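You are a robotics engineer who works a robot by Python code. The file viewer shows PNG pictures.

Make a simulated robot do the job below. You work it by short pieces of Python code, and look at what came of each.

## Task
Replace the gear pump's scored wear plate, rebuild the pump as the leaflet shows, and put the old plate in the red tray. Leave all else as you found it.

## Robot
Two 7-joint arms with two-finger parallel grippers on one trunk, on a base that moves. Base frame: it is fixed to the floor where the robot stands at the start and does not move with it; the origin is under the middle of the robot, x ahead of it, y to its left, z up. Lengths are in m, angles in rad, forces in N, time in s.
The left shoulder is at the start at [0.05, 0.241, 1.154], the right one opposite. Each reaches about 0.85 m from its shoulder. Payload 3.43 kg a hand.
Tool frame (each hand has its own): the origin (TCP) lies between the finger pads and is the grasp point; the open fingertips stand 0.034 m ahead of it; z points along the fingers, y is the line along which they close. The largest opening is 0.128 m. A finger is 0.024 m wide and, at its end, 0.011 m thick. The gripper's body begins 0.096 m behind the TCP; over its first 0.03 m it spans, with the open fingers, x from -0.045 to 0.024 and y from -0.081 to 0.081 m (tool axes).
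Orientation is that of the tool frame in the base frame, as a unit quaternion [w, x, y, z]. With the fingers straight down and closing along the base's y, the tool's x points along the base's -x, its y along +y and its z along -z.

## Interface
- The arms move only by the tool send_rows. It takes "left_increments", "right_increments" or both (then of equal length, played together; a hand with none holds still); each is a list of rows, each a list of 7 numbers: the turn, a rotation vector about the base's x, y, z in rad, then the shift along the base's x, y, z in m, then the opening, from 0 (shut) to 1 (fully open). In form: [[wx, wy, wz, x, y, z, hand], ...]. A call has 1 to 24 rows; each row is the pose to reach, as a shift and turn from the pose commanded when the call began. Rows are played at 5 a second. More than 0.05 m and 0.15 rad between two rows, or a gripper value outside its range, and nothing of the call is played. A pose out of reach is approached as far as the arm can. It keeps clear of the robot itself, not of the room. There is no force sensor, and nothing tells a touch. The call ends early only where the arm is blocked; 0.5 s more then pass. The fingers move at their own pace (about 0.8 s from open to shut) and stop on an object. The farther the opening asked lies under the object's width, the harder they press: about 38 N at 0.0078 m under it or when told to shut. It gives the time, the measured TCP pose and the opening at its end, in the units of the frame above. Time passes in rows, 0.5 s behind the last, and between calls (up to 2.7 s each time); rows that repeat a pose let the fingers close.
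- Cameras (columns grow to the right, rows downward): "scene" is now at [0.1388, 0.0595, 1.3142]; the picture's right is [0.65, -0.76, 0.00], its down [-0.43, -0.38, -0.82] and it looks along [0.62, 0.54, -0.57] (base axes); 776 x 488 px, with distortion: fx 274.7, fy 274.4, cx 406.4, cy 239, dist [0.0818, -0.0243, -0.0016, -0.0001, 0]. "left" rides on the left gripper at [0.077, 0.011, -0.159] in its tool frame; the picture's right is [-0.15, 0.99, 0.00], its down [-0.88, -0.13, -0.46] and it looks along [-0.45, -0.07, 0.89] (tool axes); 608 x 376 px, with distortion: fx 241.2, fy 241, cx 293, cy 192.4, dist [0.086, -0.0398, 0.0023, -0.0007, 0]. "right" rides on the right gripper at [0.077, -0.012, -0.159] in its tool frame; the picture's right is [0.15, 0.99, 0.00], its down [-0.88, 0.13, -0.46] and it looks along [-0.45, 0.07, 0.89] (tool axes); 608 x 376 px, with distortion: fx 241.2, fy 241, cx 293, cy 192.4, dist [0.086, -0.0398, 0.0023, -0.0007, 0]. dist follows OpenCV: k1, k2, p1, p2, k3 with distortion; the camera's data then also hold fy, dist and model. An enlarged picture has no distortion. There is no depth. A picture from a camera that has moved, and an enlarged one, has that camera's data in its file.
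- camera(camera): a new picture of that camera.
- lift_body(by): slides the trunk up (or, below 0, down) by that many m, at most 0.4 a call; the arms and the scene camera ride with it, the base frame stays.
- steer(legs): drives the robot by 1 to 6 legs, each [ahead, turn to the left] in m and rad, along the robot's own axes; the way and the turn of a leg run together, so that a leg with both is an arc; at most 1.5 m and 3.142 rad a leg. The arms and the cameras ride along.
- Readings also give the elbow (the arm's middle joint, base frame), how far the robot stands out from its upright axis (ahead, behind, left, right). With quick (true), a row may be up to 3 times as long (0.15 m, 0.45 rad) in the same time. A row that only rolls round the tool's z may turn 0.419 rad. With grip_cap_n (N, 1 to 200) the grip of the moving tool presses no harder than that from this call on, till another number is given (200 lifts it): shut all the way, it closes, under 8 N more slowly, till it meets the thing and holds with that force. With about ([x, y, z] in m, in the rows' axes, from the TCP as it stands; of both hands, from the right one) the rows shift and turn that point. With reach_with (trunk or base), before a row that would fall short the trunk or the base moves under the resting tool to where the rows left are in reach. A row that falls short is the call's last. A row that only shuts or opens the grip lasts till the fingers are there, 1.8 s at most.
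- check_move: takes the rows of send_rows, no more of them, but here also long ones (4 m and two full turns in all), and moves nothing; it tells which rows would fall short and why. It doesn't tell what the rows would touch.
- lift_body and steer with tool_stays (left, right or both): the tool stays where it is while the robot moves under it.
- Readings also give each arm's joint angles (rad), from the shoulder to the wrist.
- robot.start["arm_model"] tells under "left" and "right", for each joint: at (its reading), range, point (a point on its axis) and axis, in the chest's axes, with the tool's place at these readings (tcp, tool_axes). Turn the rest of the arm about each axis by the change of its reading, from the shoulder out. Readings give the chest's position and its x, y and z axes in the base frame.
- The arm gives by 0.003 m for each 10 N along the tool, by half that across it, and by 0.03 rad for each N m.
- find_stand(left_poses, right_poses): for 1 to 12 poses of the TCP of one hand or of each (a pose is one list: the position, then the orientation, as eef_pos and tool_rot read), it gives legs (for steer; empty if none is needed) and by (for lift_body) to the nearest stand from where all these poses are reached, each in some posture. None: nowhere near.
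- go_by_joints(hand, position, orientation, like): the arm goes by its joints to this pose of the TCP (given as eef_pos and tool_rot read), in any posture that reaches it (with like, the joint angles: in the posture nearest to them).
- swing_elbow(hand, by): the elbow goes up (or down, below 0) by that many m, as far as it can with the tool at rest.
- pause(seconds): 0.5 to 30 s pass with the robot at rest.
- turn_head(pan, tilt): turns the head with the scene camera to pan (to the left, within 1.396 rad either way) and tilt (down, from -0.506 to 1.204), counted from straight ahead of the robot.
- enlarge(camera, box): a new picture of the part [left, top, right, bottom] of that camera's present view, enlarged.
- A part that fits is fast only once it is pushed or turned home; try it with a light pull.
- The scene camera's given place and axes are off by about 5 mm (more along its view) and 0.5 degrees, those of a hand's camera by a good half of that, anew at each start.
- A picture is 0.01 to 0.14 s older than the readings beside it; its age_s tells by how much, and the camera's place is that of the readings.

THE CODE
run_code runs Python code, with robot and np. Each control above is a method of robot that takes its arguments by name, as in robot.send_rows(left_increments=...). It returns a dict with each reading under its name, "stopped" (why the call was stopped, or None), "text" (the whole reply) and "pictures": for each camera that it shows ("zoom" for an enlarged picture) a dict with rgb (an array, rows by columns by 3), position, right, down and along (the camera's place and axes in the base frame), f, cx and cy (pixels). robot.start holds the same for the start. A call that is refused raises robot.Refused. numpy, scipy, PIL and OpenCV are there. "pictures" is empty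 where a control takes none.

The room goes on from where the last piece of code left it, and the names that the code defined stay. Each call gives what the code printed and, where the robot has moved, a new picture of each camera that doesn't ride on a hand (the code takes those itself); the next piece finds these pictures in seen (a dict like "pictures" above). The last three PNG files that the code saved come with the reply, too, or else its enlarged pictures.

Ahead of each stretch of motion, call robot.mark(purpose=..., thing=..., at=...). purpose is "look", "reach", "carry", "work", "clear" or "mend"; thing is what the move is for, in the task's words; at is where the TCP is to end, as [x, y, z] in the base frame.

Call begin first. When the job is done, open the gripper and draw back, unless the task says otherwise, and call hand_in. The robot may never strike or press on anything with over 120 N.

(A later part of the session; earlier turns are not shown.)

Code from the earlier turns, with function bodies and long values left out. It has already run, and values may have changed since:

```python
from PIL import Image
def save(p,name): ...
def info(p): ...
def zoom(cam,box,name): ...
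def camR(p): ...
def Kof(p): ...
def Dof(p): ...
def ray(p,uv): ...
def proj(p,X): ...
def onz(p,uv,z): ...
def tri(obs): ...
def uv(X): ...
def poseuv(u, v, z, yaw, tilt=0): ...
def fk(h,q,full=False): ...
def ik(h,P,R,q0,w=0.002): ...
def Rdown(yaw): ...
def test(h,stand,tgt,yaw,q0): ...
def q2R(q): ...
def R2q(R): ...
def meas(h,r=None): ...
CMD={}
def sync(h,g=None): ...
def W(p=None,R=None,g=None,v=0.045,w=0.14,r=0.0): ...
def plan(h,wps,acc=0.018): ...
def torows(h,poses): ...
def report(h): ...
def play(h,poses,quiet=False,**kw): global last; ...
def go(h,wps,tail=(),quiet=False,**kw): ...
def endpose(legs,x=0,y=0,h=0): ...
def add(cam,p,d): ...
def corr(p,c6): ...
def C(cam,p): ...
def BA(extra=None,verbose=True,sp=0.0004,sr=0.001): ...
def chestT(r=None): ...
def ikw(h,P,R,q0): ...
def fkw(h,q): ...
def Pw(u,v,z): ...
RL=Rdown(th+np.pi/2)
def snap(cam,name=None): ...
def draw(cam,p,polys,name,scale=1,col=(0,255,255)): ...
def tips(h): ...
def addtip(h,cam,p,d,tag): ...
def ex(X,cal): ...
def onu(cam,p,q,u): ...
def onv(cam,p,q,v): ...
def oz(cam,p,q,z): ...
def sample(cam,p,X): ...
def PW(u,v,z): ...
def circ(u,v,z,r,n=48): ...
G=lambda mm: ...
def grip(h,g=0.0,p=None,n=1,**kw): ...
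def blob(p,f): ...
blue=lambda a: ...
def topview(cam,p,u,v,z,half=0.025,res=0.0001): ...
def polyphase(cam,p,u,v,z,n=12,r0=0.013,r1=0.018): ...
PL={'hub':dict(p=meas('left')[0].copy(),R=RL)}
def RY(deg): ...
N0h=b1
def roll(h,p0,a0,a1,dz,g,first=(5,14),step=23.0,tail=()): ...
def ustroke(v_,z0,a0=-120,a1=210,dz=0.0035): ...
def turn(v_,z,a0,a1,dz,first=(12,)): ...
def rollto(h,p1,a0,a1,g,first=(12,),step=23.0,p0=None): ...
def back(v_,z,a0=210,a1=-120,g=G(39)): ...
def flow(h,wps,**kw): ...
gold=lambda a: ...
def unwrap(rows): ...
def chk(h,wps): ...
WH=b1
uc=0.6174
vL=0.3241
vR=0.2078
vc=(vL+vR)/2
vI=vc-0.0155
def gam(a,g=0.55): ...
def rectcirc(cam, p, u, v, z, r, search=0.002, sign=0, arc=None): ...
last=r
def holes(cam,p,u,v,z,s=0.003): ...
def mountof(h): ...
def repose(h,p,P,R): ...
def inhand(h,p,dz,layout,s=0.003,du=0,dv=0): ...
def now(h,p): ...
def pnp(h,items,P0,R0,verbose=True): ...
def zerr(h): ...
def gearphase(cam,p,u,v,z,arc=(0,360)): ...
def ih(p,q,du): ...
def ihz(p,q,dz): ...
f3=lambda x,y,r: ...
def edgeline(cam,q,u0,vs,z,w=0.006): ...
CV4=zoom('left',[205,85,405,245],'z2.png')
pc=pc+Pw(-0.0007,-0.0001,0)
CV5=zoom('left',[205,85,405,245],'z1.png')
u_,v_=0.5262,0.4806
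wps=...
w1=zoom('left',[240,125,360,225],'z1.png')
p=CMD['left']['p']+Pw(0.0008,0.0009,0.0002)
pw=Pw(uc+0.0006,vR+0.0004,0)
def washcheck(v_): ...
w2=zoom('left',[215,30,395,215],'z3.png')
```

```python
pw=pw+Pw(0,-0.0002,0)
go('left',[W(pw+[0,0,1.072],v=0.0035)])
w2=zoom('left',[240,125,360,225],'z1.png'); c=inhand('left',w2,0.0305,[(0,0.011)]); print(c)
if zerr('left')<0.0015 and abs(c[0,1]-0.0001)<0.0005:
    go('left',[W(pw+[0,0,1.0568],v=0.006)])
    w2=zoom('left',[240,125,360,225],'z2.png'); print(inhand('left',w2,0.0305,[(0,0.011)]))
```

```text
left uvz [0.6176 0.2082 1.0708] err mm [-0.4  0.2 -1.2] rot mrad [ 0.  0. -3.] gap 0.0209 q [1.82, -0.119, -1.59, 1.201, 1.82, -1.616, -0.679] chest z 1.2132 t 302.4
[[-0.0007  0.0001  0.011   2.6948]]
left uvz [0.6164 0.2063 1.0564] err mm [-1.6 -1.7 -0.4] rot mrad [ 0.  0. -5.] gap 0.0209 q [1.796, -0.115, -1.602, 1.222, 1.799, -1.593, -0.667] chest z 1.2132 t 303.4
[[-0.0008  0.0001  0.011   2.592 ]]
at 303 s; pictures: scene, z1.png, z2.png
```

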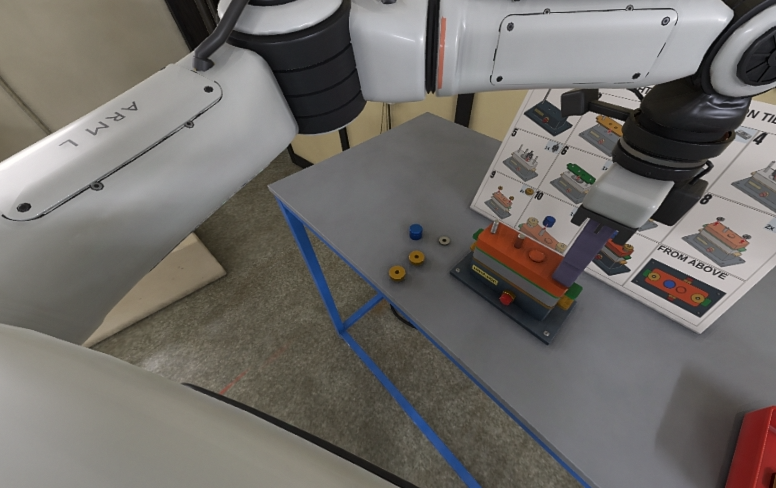

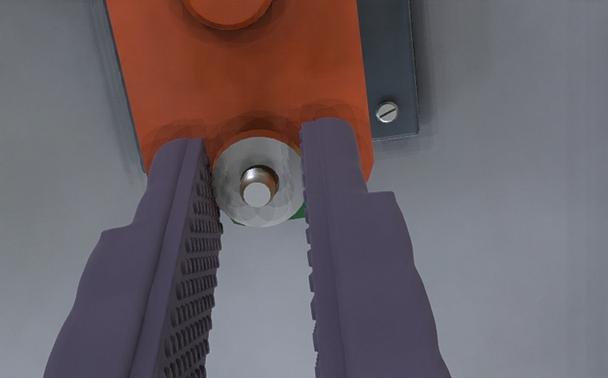

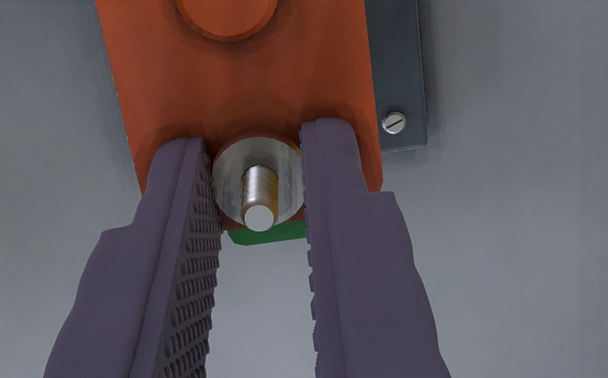

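```python
robot.mark(purpose='clear',thing='the right washer',at=Pw(uc,vR,1.10).tolist())
grip('left',G(34),quiet=True)
u_,v_=0.6252,0.4203
robot.mark(purpose='reach',thing='the left washer',at=Pw(u_,v_,0.953).tolist())
wps=[W(pw+[0,0,1.11],r=0.025,v=0.03),W(Pw(u_,v_,1.105),r=0.045),W(Pw(u_,v_,0.963),v=0.03),W(Pw(u_,v_,0.9528),v=0.006)]
if chk('left',wps): go('left',wps)
w1=zoom('left',[240,125,360,225],'z3.png'); c=inhand('left',w1,0.0305,[(0,0.011)],0.004); print(c)
assert abs(c[0,0])<0.003 and abs(c[0,1])<0.003
robot.mark(purpose='carry',thing='the left washer, onto its stud',at=Pw(uc,vL,1.056).tolist())
p=CMD['left']['p']+Pw(c[0,0]+0.0008,c[0,1]+0.0003,0.0002)
grip('left',0.0,p=p,quiet=True); assert 0.019<last['left_finger_gap']<0.023
pw=Pw(uc+0.0005,vL+0.0002,0)
go('left',[W(p+[0,0,0.015],v=0.012),W(p+[0,0,0.155],r=0.04),W(pw+[0,0,1.108],r=0.012),W(pw+[0,0,1.0835],v=0.01)])
nh,q=washcheck(vL)
```

```text
14 rows every row is in reach
left uvz [0.6248 0.4204 0.9523] err mm [-0.4  0.1 -0.5] rot mrad [ 0.  0. -5.] gap 0.0335 q [1.602, 0.339, -1.702, 1.321, 1.63, -1.463, -1.025] chest z 1.2127 t 307.3
[[-0.0019 -0.0015  0.011   4.2714]]
left uvz [0.6157 0.3236 1.0834] err mm [-2.2 -0.7 -0.1] rot mrad [ 0.  0. -5.] gap 0.0207 q [1.822, 0.164, -1.585, 1.325, 1.805, -1.658, -0.833] chest z 1.2122 t 310.4
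washer [0.6172 0.3236 0.011  3.2181] hole [0.6172 0.3236 0.0046 4.152 ]
at 310 s; pictures: scene, k1.png, z2.png, z1.png
```

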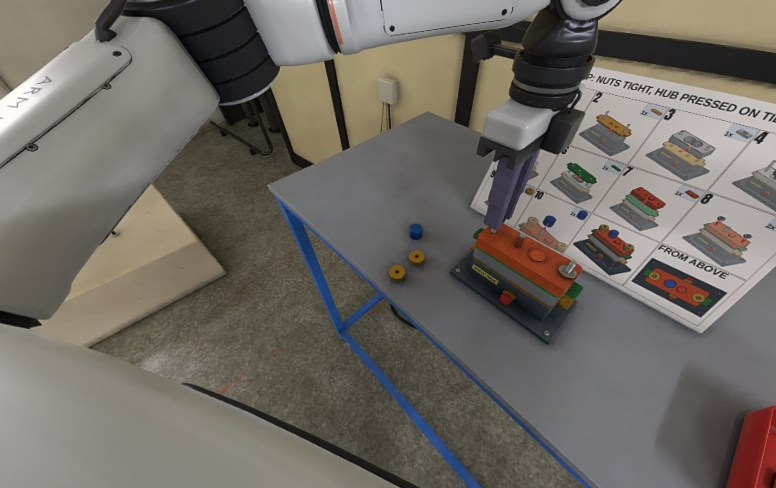

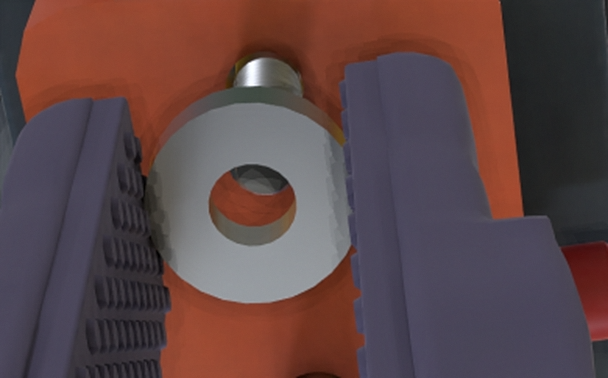

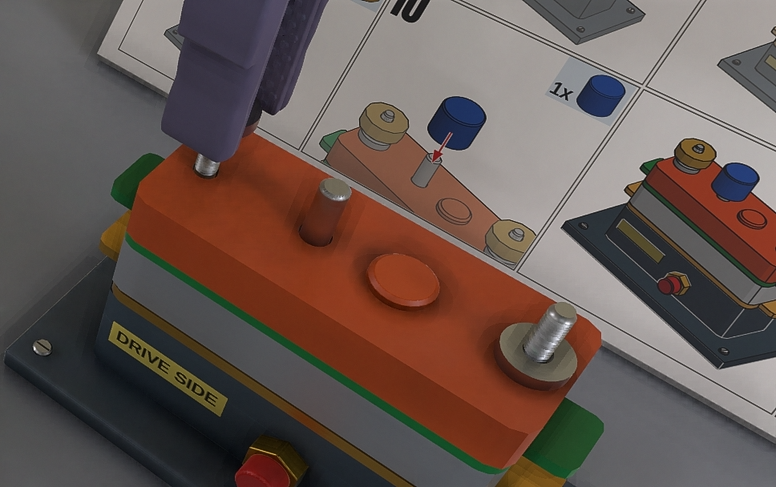

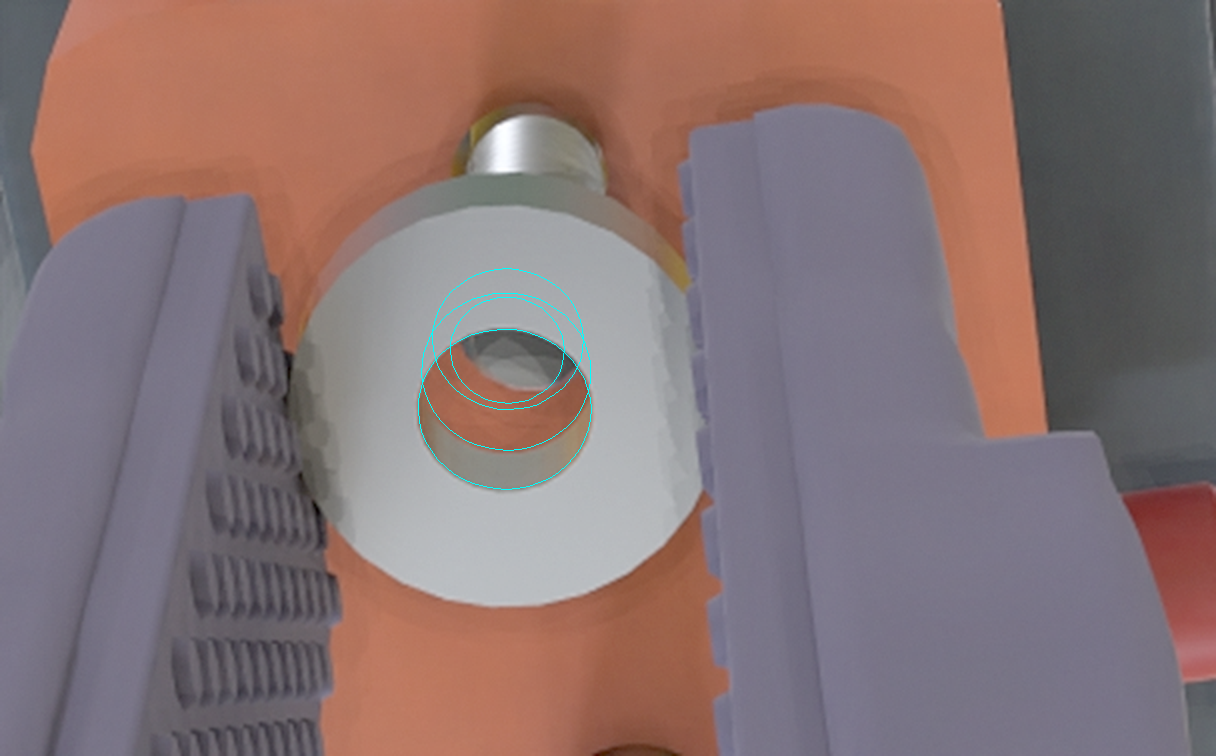

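```python
pw=pw+Pw(0.0013,0.0011,0)
go('left',[W(pw+[0,0,1.0825],v=0.002)])
nh,q=washcheck(vL)
```

```text
left uvz [0.616  0.325  1.0837] err mm [-3.2 -0.4  1.2] rot mrad [ 0.  0. -5.] gap 0.0207 q [1.82, 0.164, -1.585, 1.318, 1.803, -1.658, -0.84] chest z 1.2122 t 310.9
washer [0.6185 0.3247 0.011  3.0805] hole [0.6185 0.3247 0.0046 3.9706]
at 311 s; pictures: scene, k1.png, z2.png, z1.png
```

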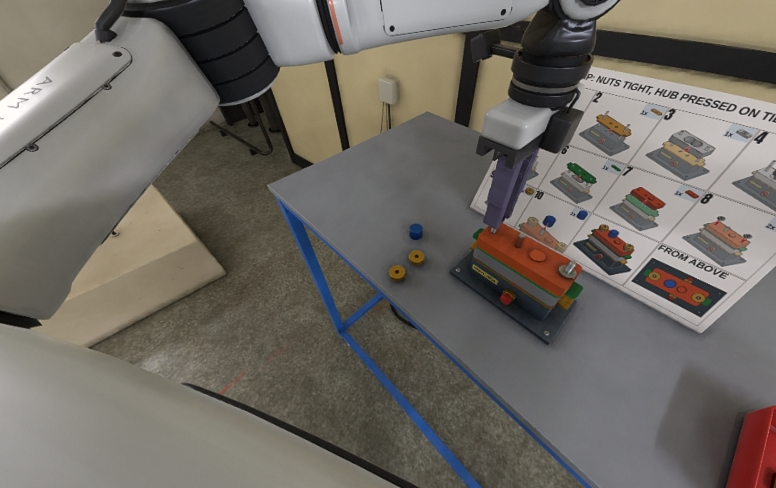

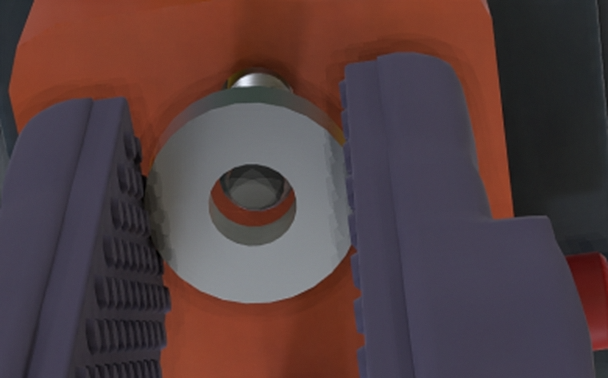

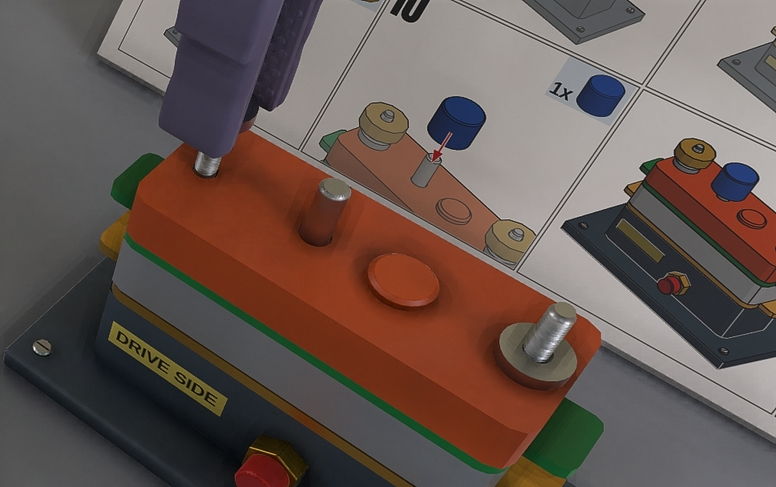

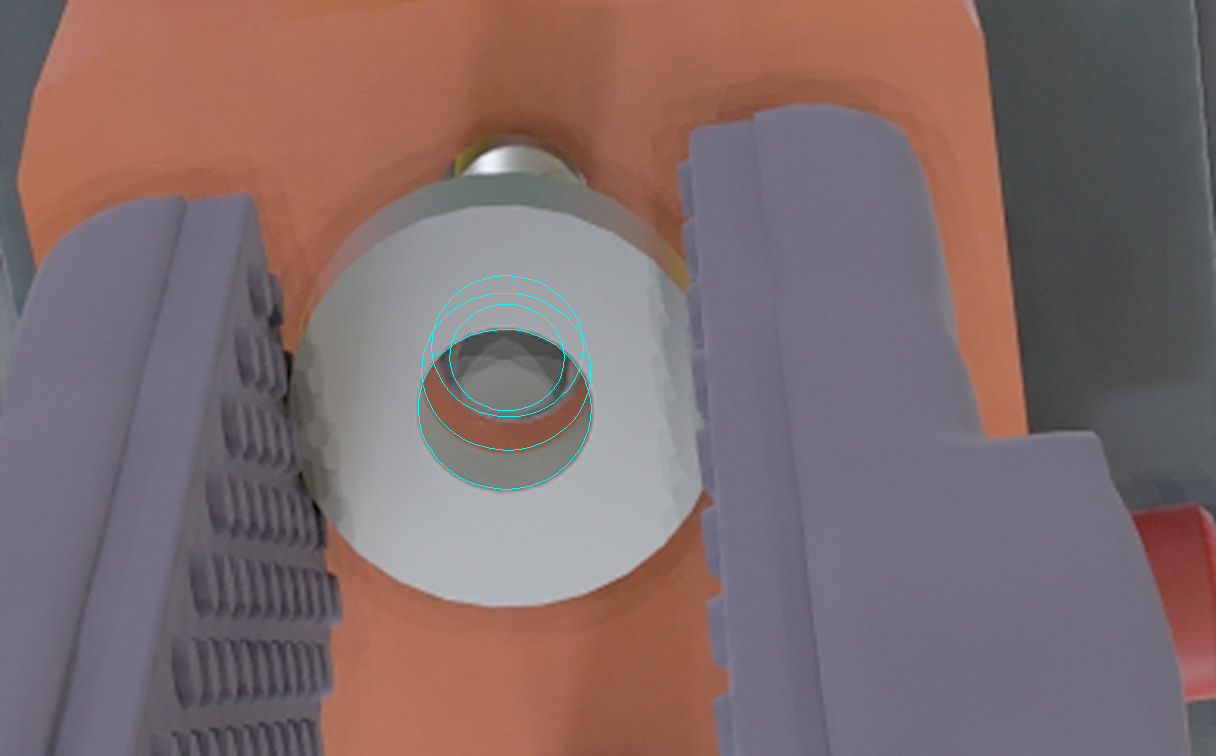

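```python
pw=pw+Pw(-0.0003,-0.0002,0)
go('left',[W(pw+[0,0,1.072],v=0.0035)])
w2=zoom('left',[240,125,360,225],'k1.png'); c=inhand('left',w2,0.0305,[(0,0.011)]); print(c)
assert zerr('left')<0.002 and abs(c[0,1]+0.0007)<0.0005
go('left',[W(pw+[0,0,1.0568],v=0.006)])
robot.mark(purpose='clear',thing='the left washer',at=Pw(uc,vL,1.10).tolist())
grip('left',G(36),quiet=True)
w2=zoom('left',[240,125,360,225],'z1.png')
u_,v_=0.4942,0.4252
robot.mark(purpose='reach',thing='the right nut',at=Pw(u_,v_,0.9575).tolist())
wps=[W(pw+[0,0,1.10],RY(20),r=0.02,v=0.03),W(Pw(u_,v_,1.07),RY(70),g=G(43),r=0.04),W(Pw(u_,v_,0.9575),RY(105),v=0.025)]
if chk('left',wps): go('left',wps)
n1=zoom('left',[240,140,340,240],'z2.png'); s2=zoom('scene',[470,205,600,310],'z3.png')
def nutpose(p,dz=0.025):
    q=repose('left',p,Pw(0,0,1.0),RL); c=rectcirc('left',q,0,0,1-dz,0.0147,0.003); r=polyphase('left',q,c[0],c[1],1-dz)
    return np.array([c[0]+r[3],c[1]+r[4],r[1],r[2]])
print(nutpose(n1))
```

```text
left uvz [0.6181 0.3243 1.0713] err mm [-0.8 -0.9 -0.7] rot mrad [ 0.  0. -5.] gap 0.0207 q [1.81, 0.166, -1.609, 1.33, 1.799, -1.628, -0.836] chest z 1.2139 t 312.0
[[-0.0008 -0.0007  0.011   3.0653]]
left uvz [0.6167 0.3246 1.0564] err mm [-2.2 -0.6 -0.4] rot mrad [ 0.  0. -5.] gap 0.0207 q [1.782, 0.171, -1.62, 1.346, 1.777, -1.606, -0.827] chest z 1.2139 t 313.0
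14 rows every row is in reach
left uvz [0.4933 0.424  0.9548] err mm [-0.9 -1.2 -2.7] rot mrad [4. 4. 4.] gap 0.0426 q [1.752, 0.668, -1.866, 1.944, 1.637, -1.354, 1.084] chest z 1.217 t 317.0
[ 0.0002 -0.0024  7.      0.0146]
at 317 s; pictures: scene, z1.png, z2.png, z3.png
```

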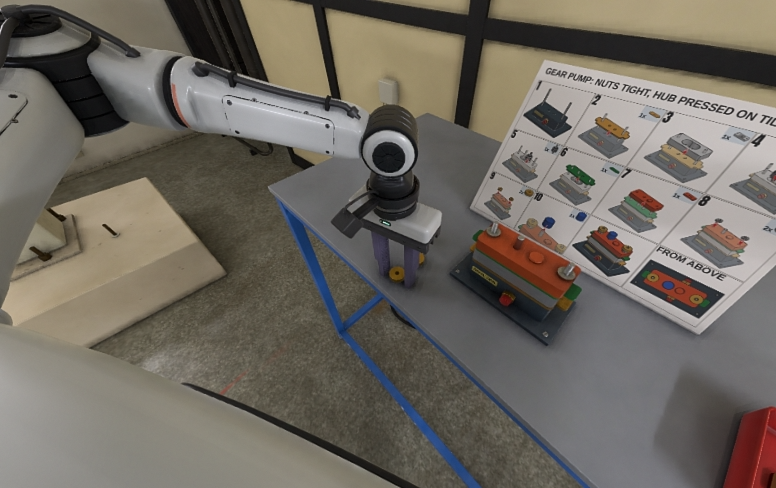

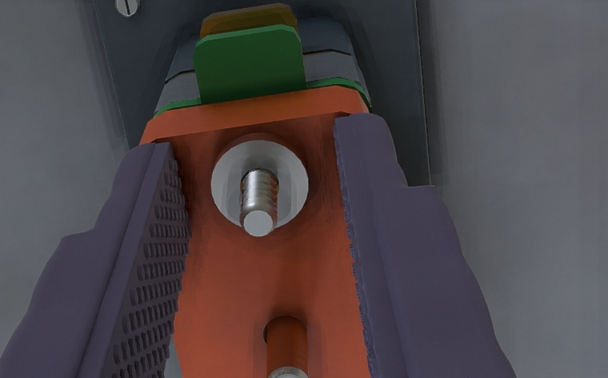

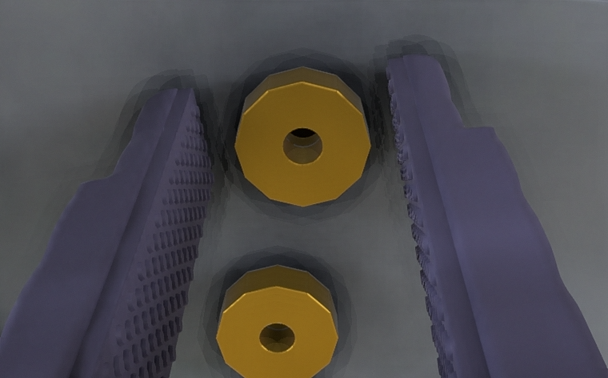

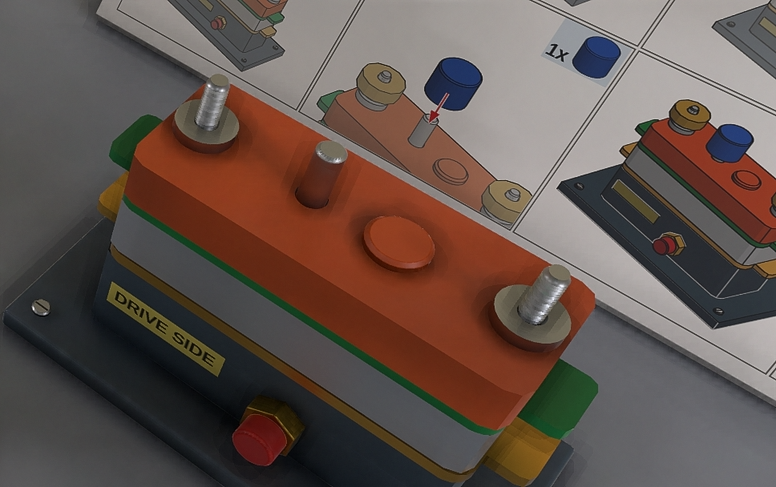

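```python
ref=ihz(n1,(297,135),0.0265); print('reference',ref,nutpose(N0h))
def tool2w(h,du,dv): return CMD[h]['R']@RL.T@Pw(du,dv,0)
p=CMD['left']['p']+tool2w('left',0.0002-ref[0]/1000,-0.0020-ref[1]/1000)+[0,0,0.0008]
play('left',[(p,RY(112),G(43))])
n1=zoom('left',[240,140,340,240],'k1.png'); print(nutpose(n1))
robot.mark(purpose='carry',thing='the right nut, onto its stud',at=Pw(uc,vR,1.072).tolist())
grip('left',0.0); n2=zoom('left',[240,140,340,240],'z1.png'); print(nutpose(n2))
pn=Pw(uc+0.0005,vR+0.0002,0)
wps=[W(p+[0,0,0.015],v=0.012),W(p+[0,0,0.155],RY(145),r=0.06),W(pn+[0,0,1.112],RY(192),r=0.012),W(pn+[0,0,1.0885],RY(200),v=0.01)]
if chk('left',wps): go('left',wps)
n3=zoom('left',[240,100,360,215],'z2.png'); n4=zoom('left',[215,60,395,245],'z3.png')
```

```text
reference [ -0.7  -0.2 -26.5] [-0.0001 -0.0003  0.      0.0144]
left uvz [0.4953 0.4256 0.9583] err mm [-0.4 -0.9  0. ] rot mrad [-2. -2. -0.] gap 0.0426 q [1.751, 0.672, -1.861, 1.939, 1.639, -1.354, 1.194] chest z 1.217 t 317.6
[-0.      0.0007  0.      0.0144]
left uvz [0.495  0.4258 0.9581] err mm [-0.7 -0.8 -0.2] rot mrad [-2. -2. -0.] gap 0.027 q [1.751, 0.674, -1.861, 1.939, 1.639, -1.353, 1.192] chest z 1.217 t 318.8
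[-0.0007  0.0008 21.      0.0144]
15 rows every row is in reach
left uvz [0.6171 0.2096 1.0884] err mm [-0.8  1.6 -0.1] rot mrad [ 7.  2. -2.] gap 0.027 q [2.026, -0.143, -1.817, 1.183, 2.105, -1.48, 2.731] chest z 1.2142 t 322.3
at 322 s; pictures: scene, z1.png, z2.png, z3.png
```

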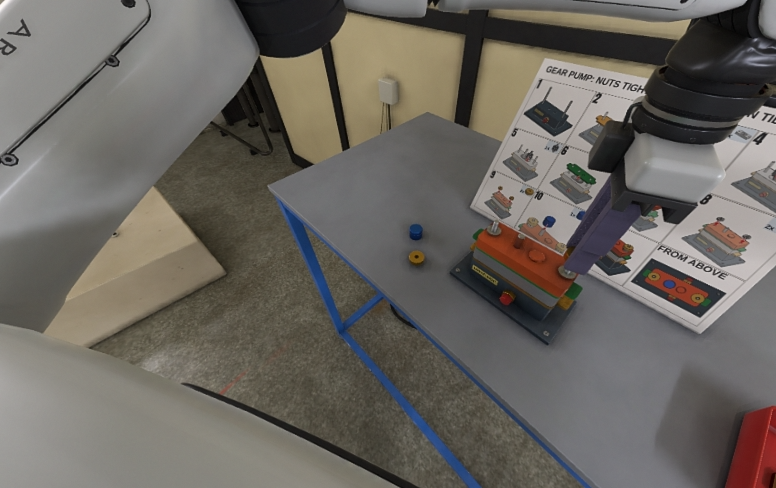

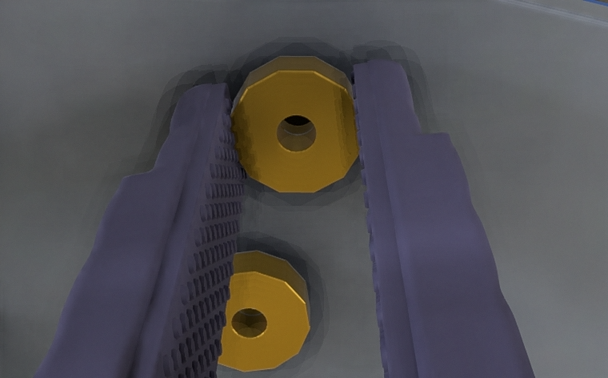

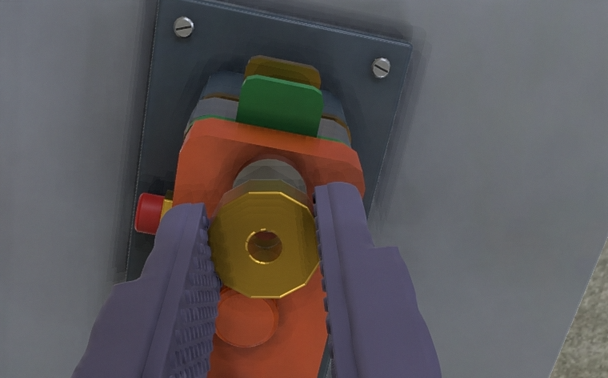

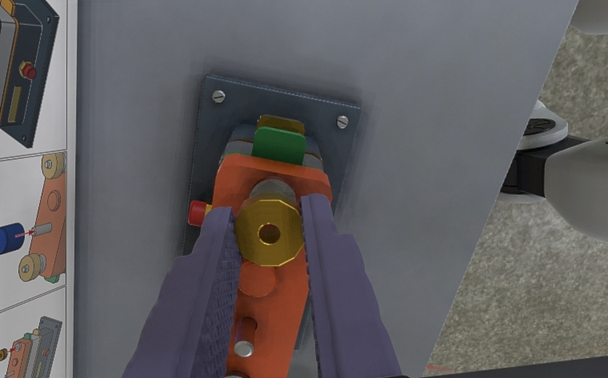

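```python
def nutcheck(v_,names,p1,p2,dz=0.026):
    Pn,Rn=pnp('left',[(p1,names[:2]),(p2,names[2:])],CMD['left']['p'],CMD['left']['R'])
    q=repose('left',p1,Pn,Rn); P=uv(Pn)
    hole=rectcirc('left',q,P[0],P[1],P[2]-dz,0.0046,0.003); out=rectcirc('left',q,P[0],P[1],P[2]-dz,0.0147,0.003)
    print('nut hole',hole,'outline',out,'stud',uc,v_)
    return Pn,Rn,q,hole
Pn,Rn,q,hole=nutcheck(vR,['sNR','sFR','shD'],n3,n4)
print('washer',rectcirc('left',q,uc,vR,1.026,0.011,0.002,arc=(235,345)))
q2=dict(q); q2['rgb']=gam(q['rgb'],0.6)
draw('left',q2,[circ(hole[0],hole[1],uv(Pn)[2]-0.026,0.0046),circ(uc,vR,1.026,0.011),circ(uc,vR,1.045,0.003),circ(uc,vI,1.024,0.011)],'z1.png',2)
s2=zoom('scene',[520,225,620,305],'k1.png')
draw('scene',s2,[circ(uc,vR,1.026,0.011),circ(uc,vR,1.045,0.003),circ(uc,vR,uv(Pn)[2]-0.026,0.015),circ(uc,vR,uv(Pn)[2]-0.036,0.015)],'z2.png')
```

```text
pnp [0.6171 0.2088 1.087 ] d mm [-0.8  0.8 -1.5] rot [ 2.8  5.5 -3.7] res [ 0.8  0.5 -0.3  0.5 -0.4 -0.9]
nut hole [0.6178 0.2087 0.0043 3.128 ] outline [0.6178 0.2086 0.0145 2.3556] stud 0.6174 0.2078
washer [0.6173 0.2073 0.0108 2.7604]
at 322 s; pictures: z1.png, k1.png, z2.png
```

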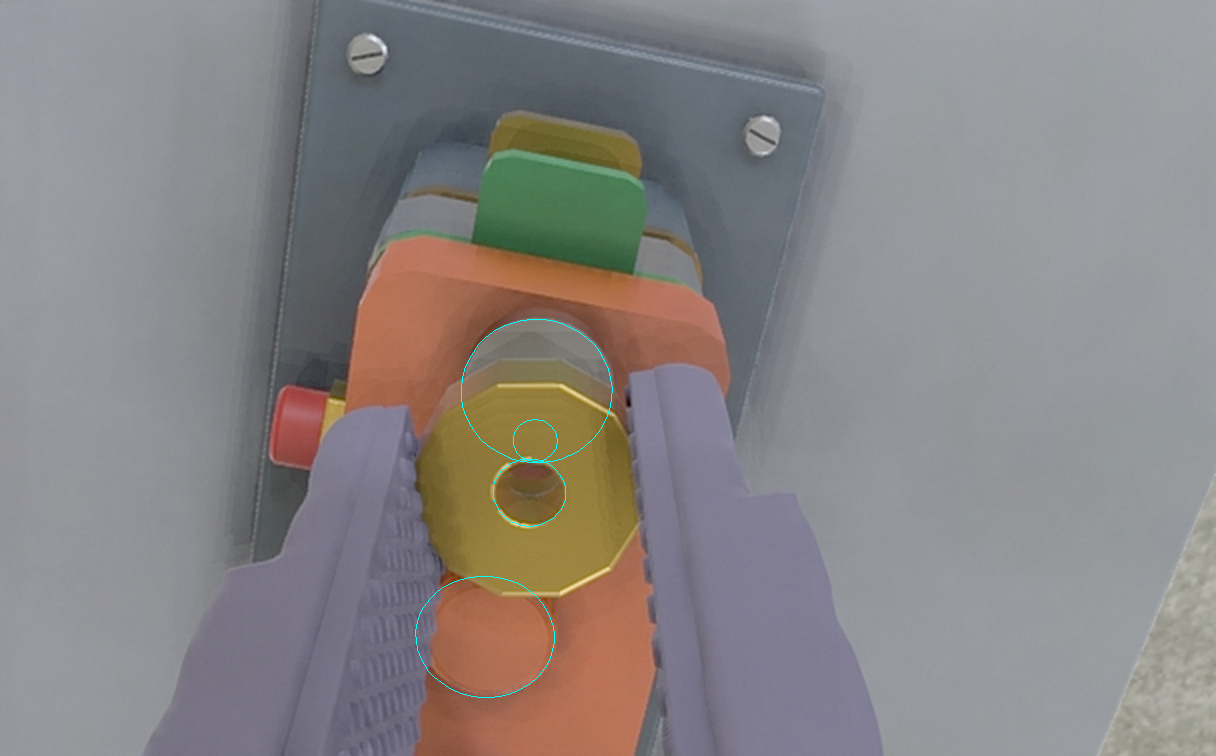

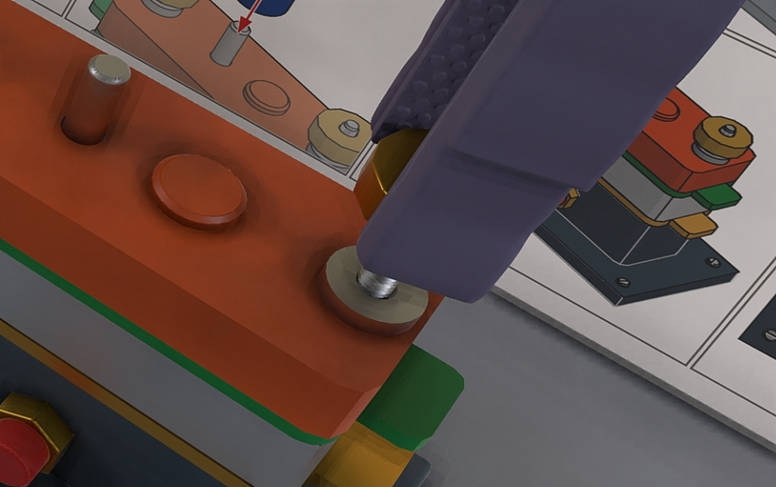

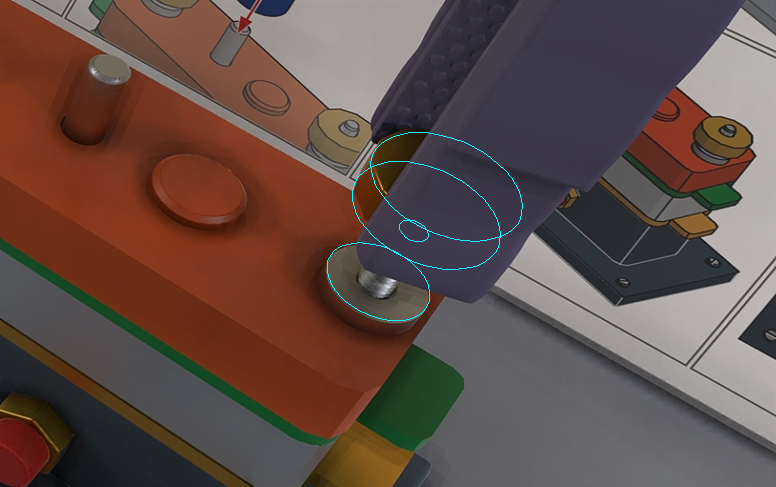

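```python
pn=pn+Pw(-0.0003,-0.0007,0)
go('left',[W(pn+[0,0,1.0875],v=0.002),W(pn+[0,0,1.078],v=0.003)])
n5=zoom('left',[240,140,340,240],'z1.png'); print(nutpose(n5))
if zerr('left')<0.0015:
    go('left',[W(pn+[0,0,1.0715],v=0.003)])
    n6=zoom('left',[240,140,340,240],'z2.png'); print(nutpose(n6))
    n3=zoom('left',[240,100,360,215],'k1.png'); n4=zoom('left',[215,60,395,245],'k1.png')
    Pn,Rn,q,hole=nutcheck(vR,['sNR','sFR','shD'],n3,n4)
    Image.fromarray(np.hstack([n5['rgb'][40:220,200:400],n6['rgb'][40:220,200:400]])).resize((1200,540),Image.LANCZOS).save('z3.png')
```

```text
left uvz [0.6157 0.2077 1.0874] err mm [-1.9  0.4  9.4] rot mrad [  5. -10.  -1.] gap 0.027 q [2.021, -0.143, -1.817, 1.192, 2.094, -1.47, 2.744] chest z 1.2132 t 323.4
[-0.0007  0.001  21.      0.0144]
at 323 s; pictures: scene, z1.png
```

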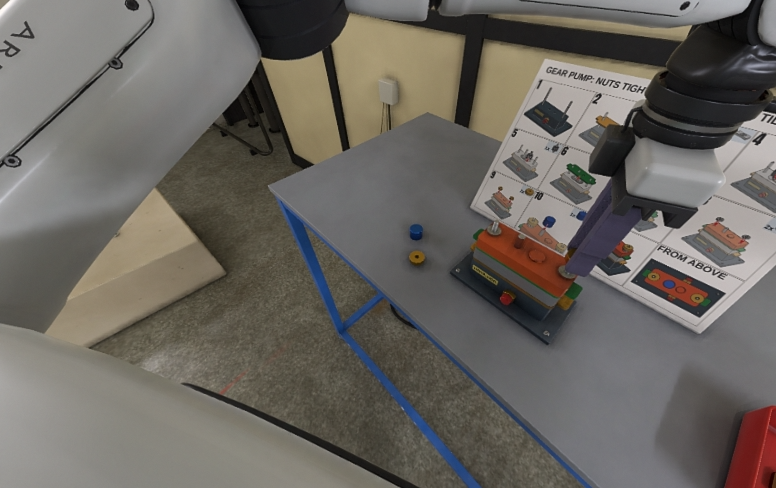

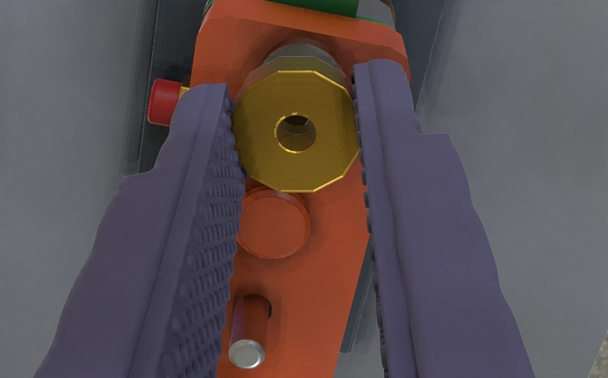

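```python
n3=zoom('left',[240,100,360,215],'k1.png'); n4=zoom('left',[215,60,395,245],'k1.png'); n5=zoom('left',[278,160,318,190],'k1.png')
Pn,Rn=pnp('left',[(n3,['sNR','sFR']),(n4,['shD'])],pn+[0,0,1.0865],CMD['left']['R'])
q=repose('left',n3,Pn,Rn); P=uv(Pn)
hole=rectcirc('left',q,P[0],P[1],P[2]-0.0262,0.0044,0.003); print('nut',hole,rectcirc('left',q,P[0],P[1],P[2]-0.0262,0.0147,0.003),'washer',rectcirc('left',q,uc,vR,1.026,0.011,0.002,arc=(235,345)))
q2=repose('left',n5,Pn,Rn); q2['rgb']=gam(n5['rgb'],0.5)
draw('left',q2,[circ(hole[0],hole[1],P[2]-z,0.0043) for z in (0.0262,0.0412)]+[circ(uc,vR,1.045,0.003)],'z1.png',2)
Image.fromarray(gam(n5['rgb'],0.5)).resize((1216,756),Image.LANCZOS).save('z2.png')
```

```text
pnp [0.6161 0.207  1.0862] d mm [-1.5 -0.3 -0.3] rot [ 0.3 -5.2  2.2] res [-0.9  0.3  0.1 -0.5  0.6  0.1]
nut [0.6171 0.2069 0.0044 3.4039] [0.6172 0.207  0.0147 2.3735] washer [0.6168 0.2079 0.0108 2.2945]
at 323 s; pictures: k1.png, z1.png, z2.png
```

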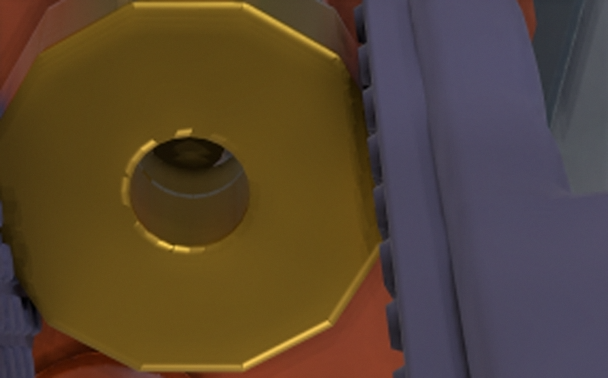

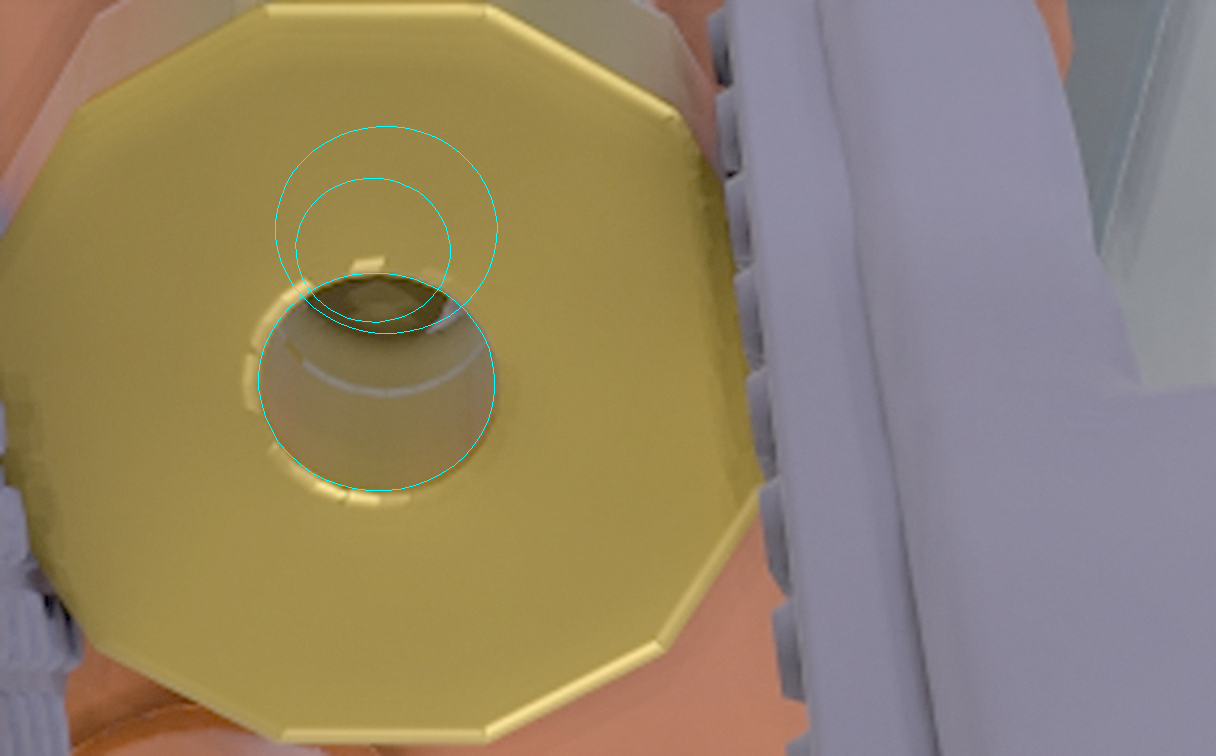

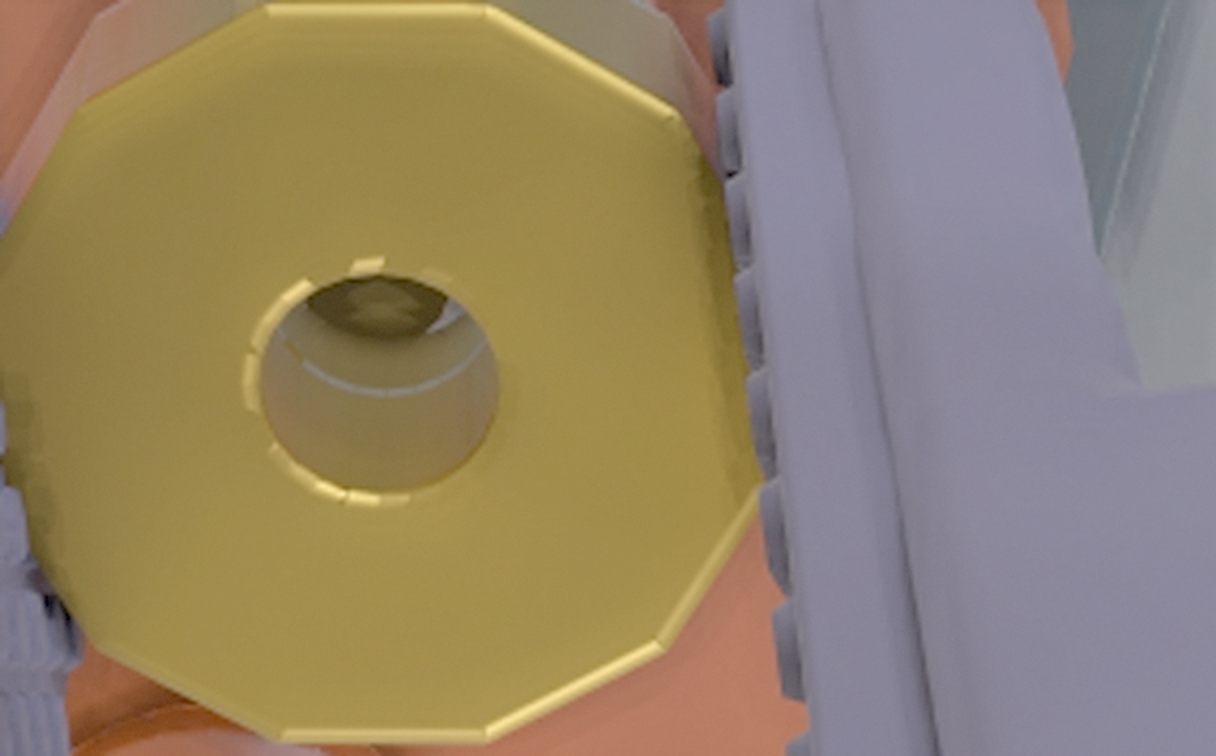

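```python
robot.mark(purpose='mend',thing='the right nut: ease off the stud tip and centre it',at=Pw(uc,vR,1.088).tolist())
pn2=pn+Pw(0.0002,0.0011,0)
go('left',[W(pn+[0,0,1.088],v=0.006),W(pn2+[0,0,1.0885],v=0.001)])
def borecheck(v_,names,z=None):
    n3=zoom('left',[240,100,360,215],'k1.png'); n4=zoom('left',[215,60,395,245],'k1.png'); n5=zoom('left',[278,160,318,190],'k1.png')
    P0=CMD['left']['p'].copy(); P0[2]=z or P0[2]-0.0007
    Pn,Rn=pnp('left',[(n3,names[:2]),(n4,names[2:])],P0,CMD['left']['R'])
    q=repose('left',n3,Pn,Rn); P=uv(Pn)
    hole=rectcirc('left',q,P[0],P[1],P[2]-0.0262,0.0044,0.003); print('nut',hole,'stud',uc,v_)
    q2=repose('left',n5,Pn,Rn); q2['rgb']=gam(n5['rgb'],0.5)
    draw('left',q2,[circ(hole[0],hole[1],P[2]-z,0.0043) for z in (0.0262,0.0412)]+[circ(hole[0],hole[1],1.045,0.003)],'z1.png',2)
    Image.fromarray(gam(n5['rgb'],0.5)).resize((1216,756),Image.LANCZOS).save('z2.png')
borecheck(vR,['sNR','sFR','shD'])
```

```text
left uvz [0.6169 0.2066 1.0872] err mm [-0.9 -1.8 -1.3] rot mrad [ 1.  2. -2.] gap 0.027 q [2.019, -0.143, -1.81, 1.185, 2.098, -1.48, 2.737] chest z 1.2123 t 324.2
pnp [0.6157 0.206  1.0871] d mm [-2.1 -2.4 -0.7] rot [ 0.4 -0.1 -1.3] res [-0.2  0.5  0.1 -0.3  0.2 -0.3]
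nut [0.6166 0.2059 0.0044 3.4364] stud 0.6174 0.2078
at 324 s; pictures: scene, k1.png, z1.png, z2.png
```

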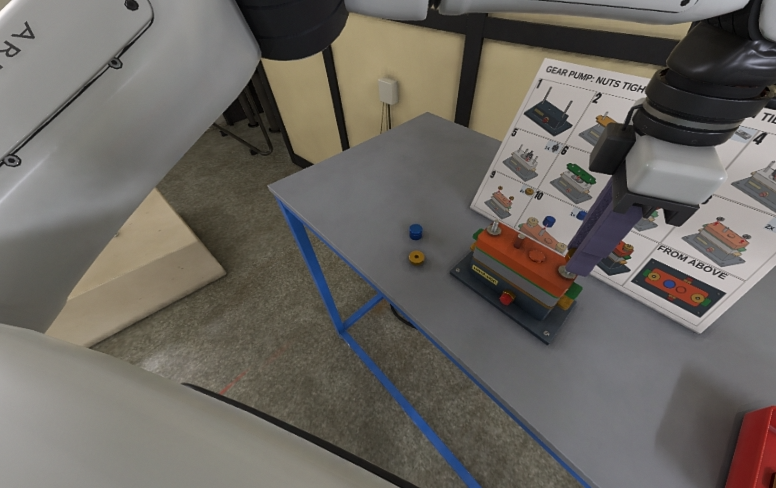

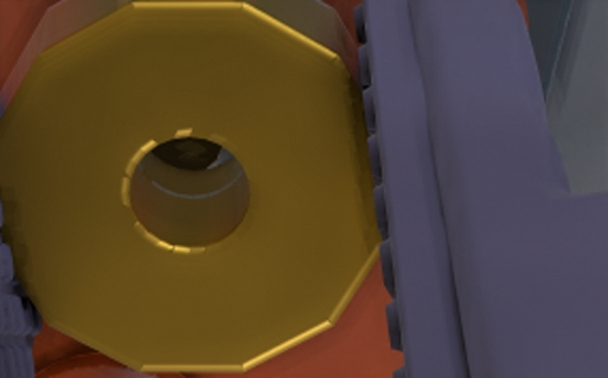

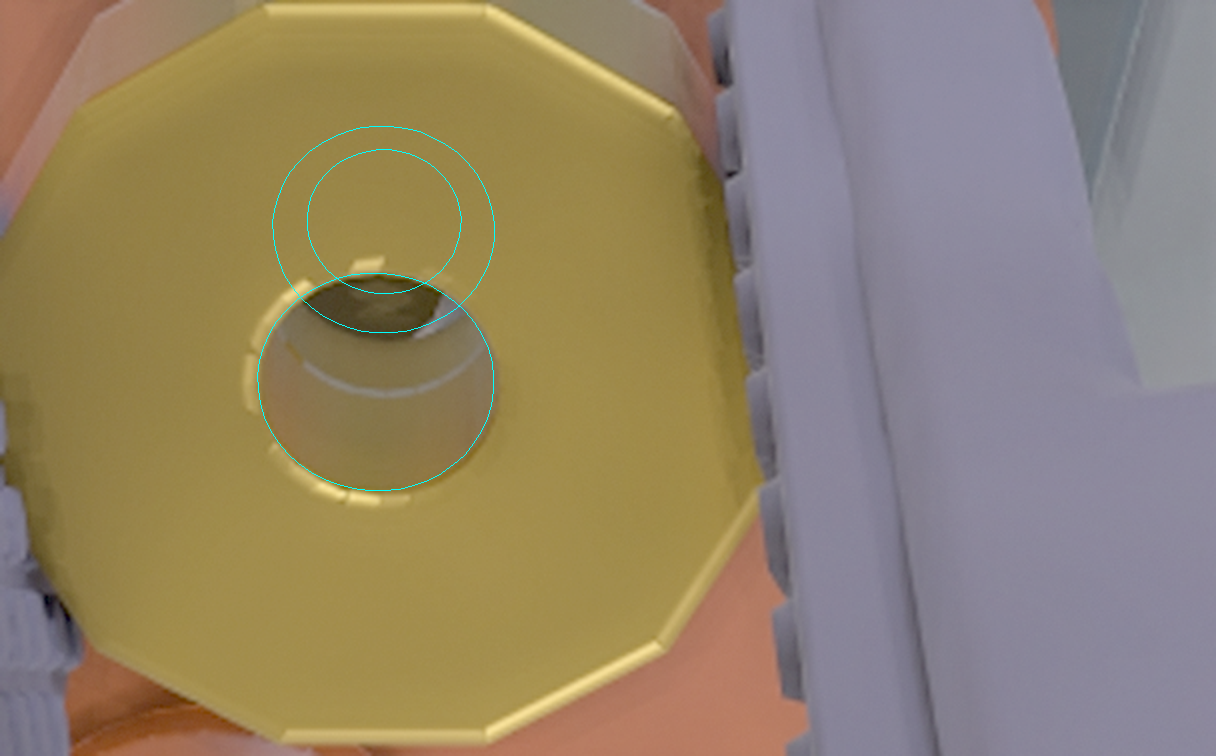

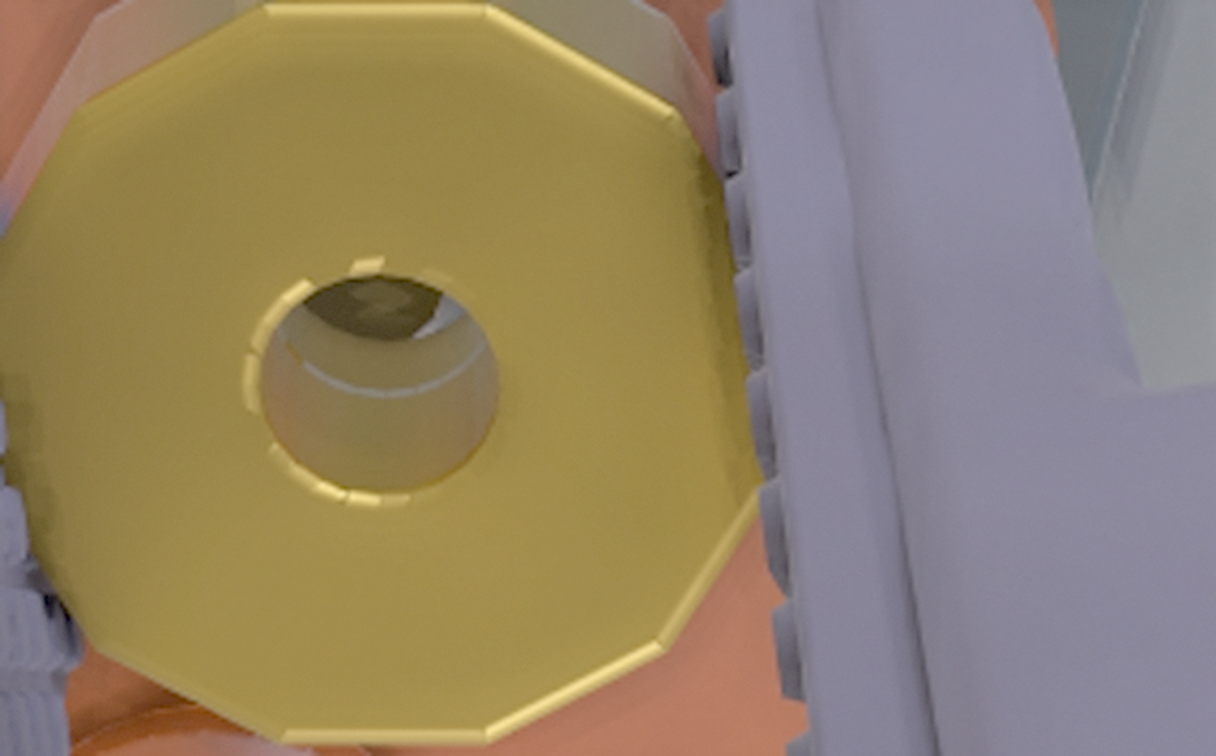

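```python
pn2=pn2+Pw(0.0006,0.0014,0)
go('left',[W(pn2+[0,0,1.0885],v=0.002)])
borecheck(vR,['sNR','sFR','shD'])
```

```text
left uvz [0.6176 0.2089 1.0887] err mm [-0.8 -0.9  0.2] rot mrad [ 1.  2. -2.] gap 0.027 q [2.019, -0.14, -1.81, 1.185, 2.098, -1.482, 2.733] chest z 1.2124 t 324.9
pnp [0.6163 0.2082 1.0878] d mm [-2.1 -1.6  0. ] rot [-0.2 -1.1 -0.4] res [ 0.   0.4 -0.2 -0.4  0.2 -0. ]
nut [0.6172 0.2081 0.0044 3.2736] stud 0.6174 0.2078
at 325 s; pictures: scene, k1.png, z1.png, z2.png
```

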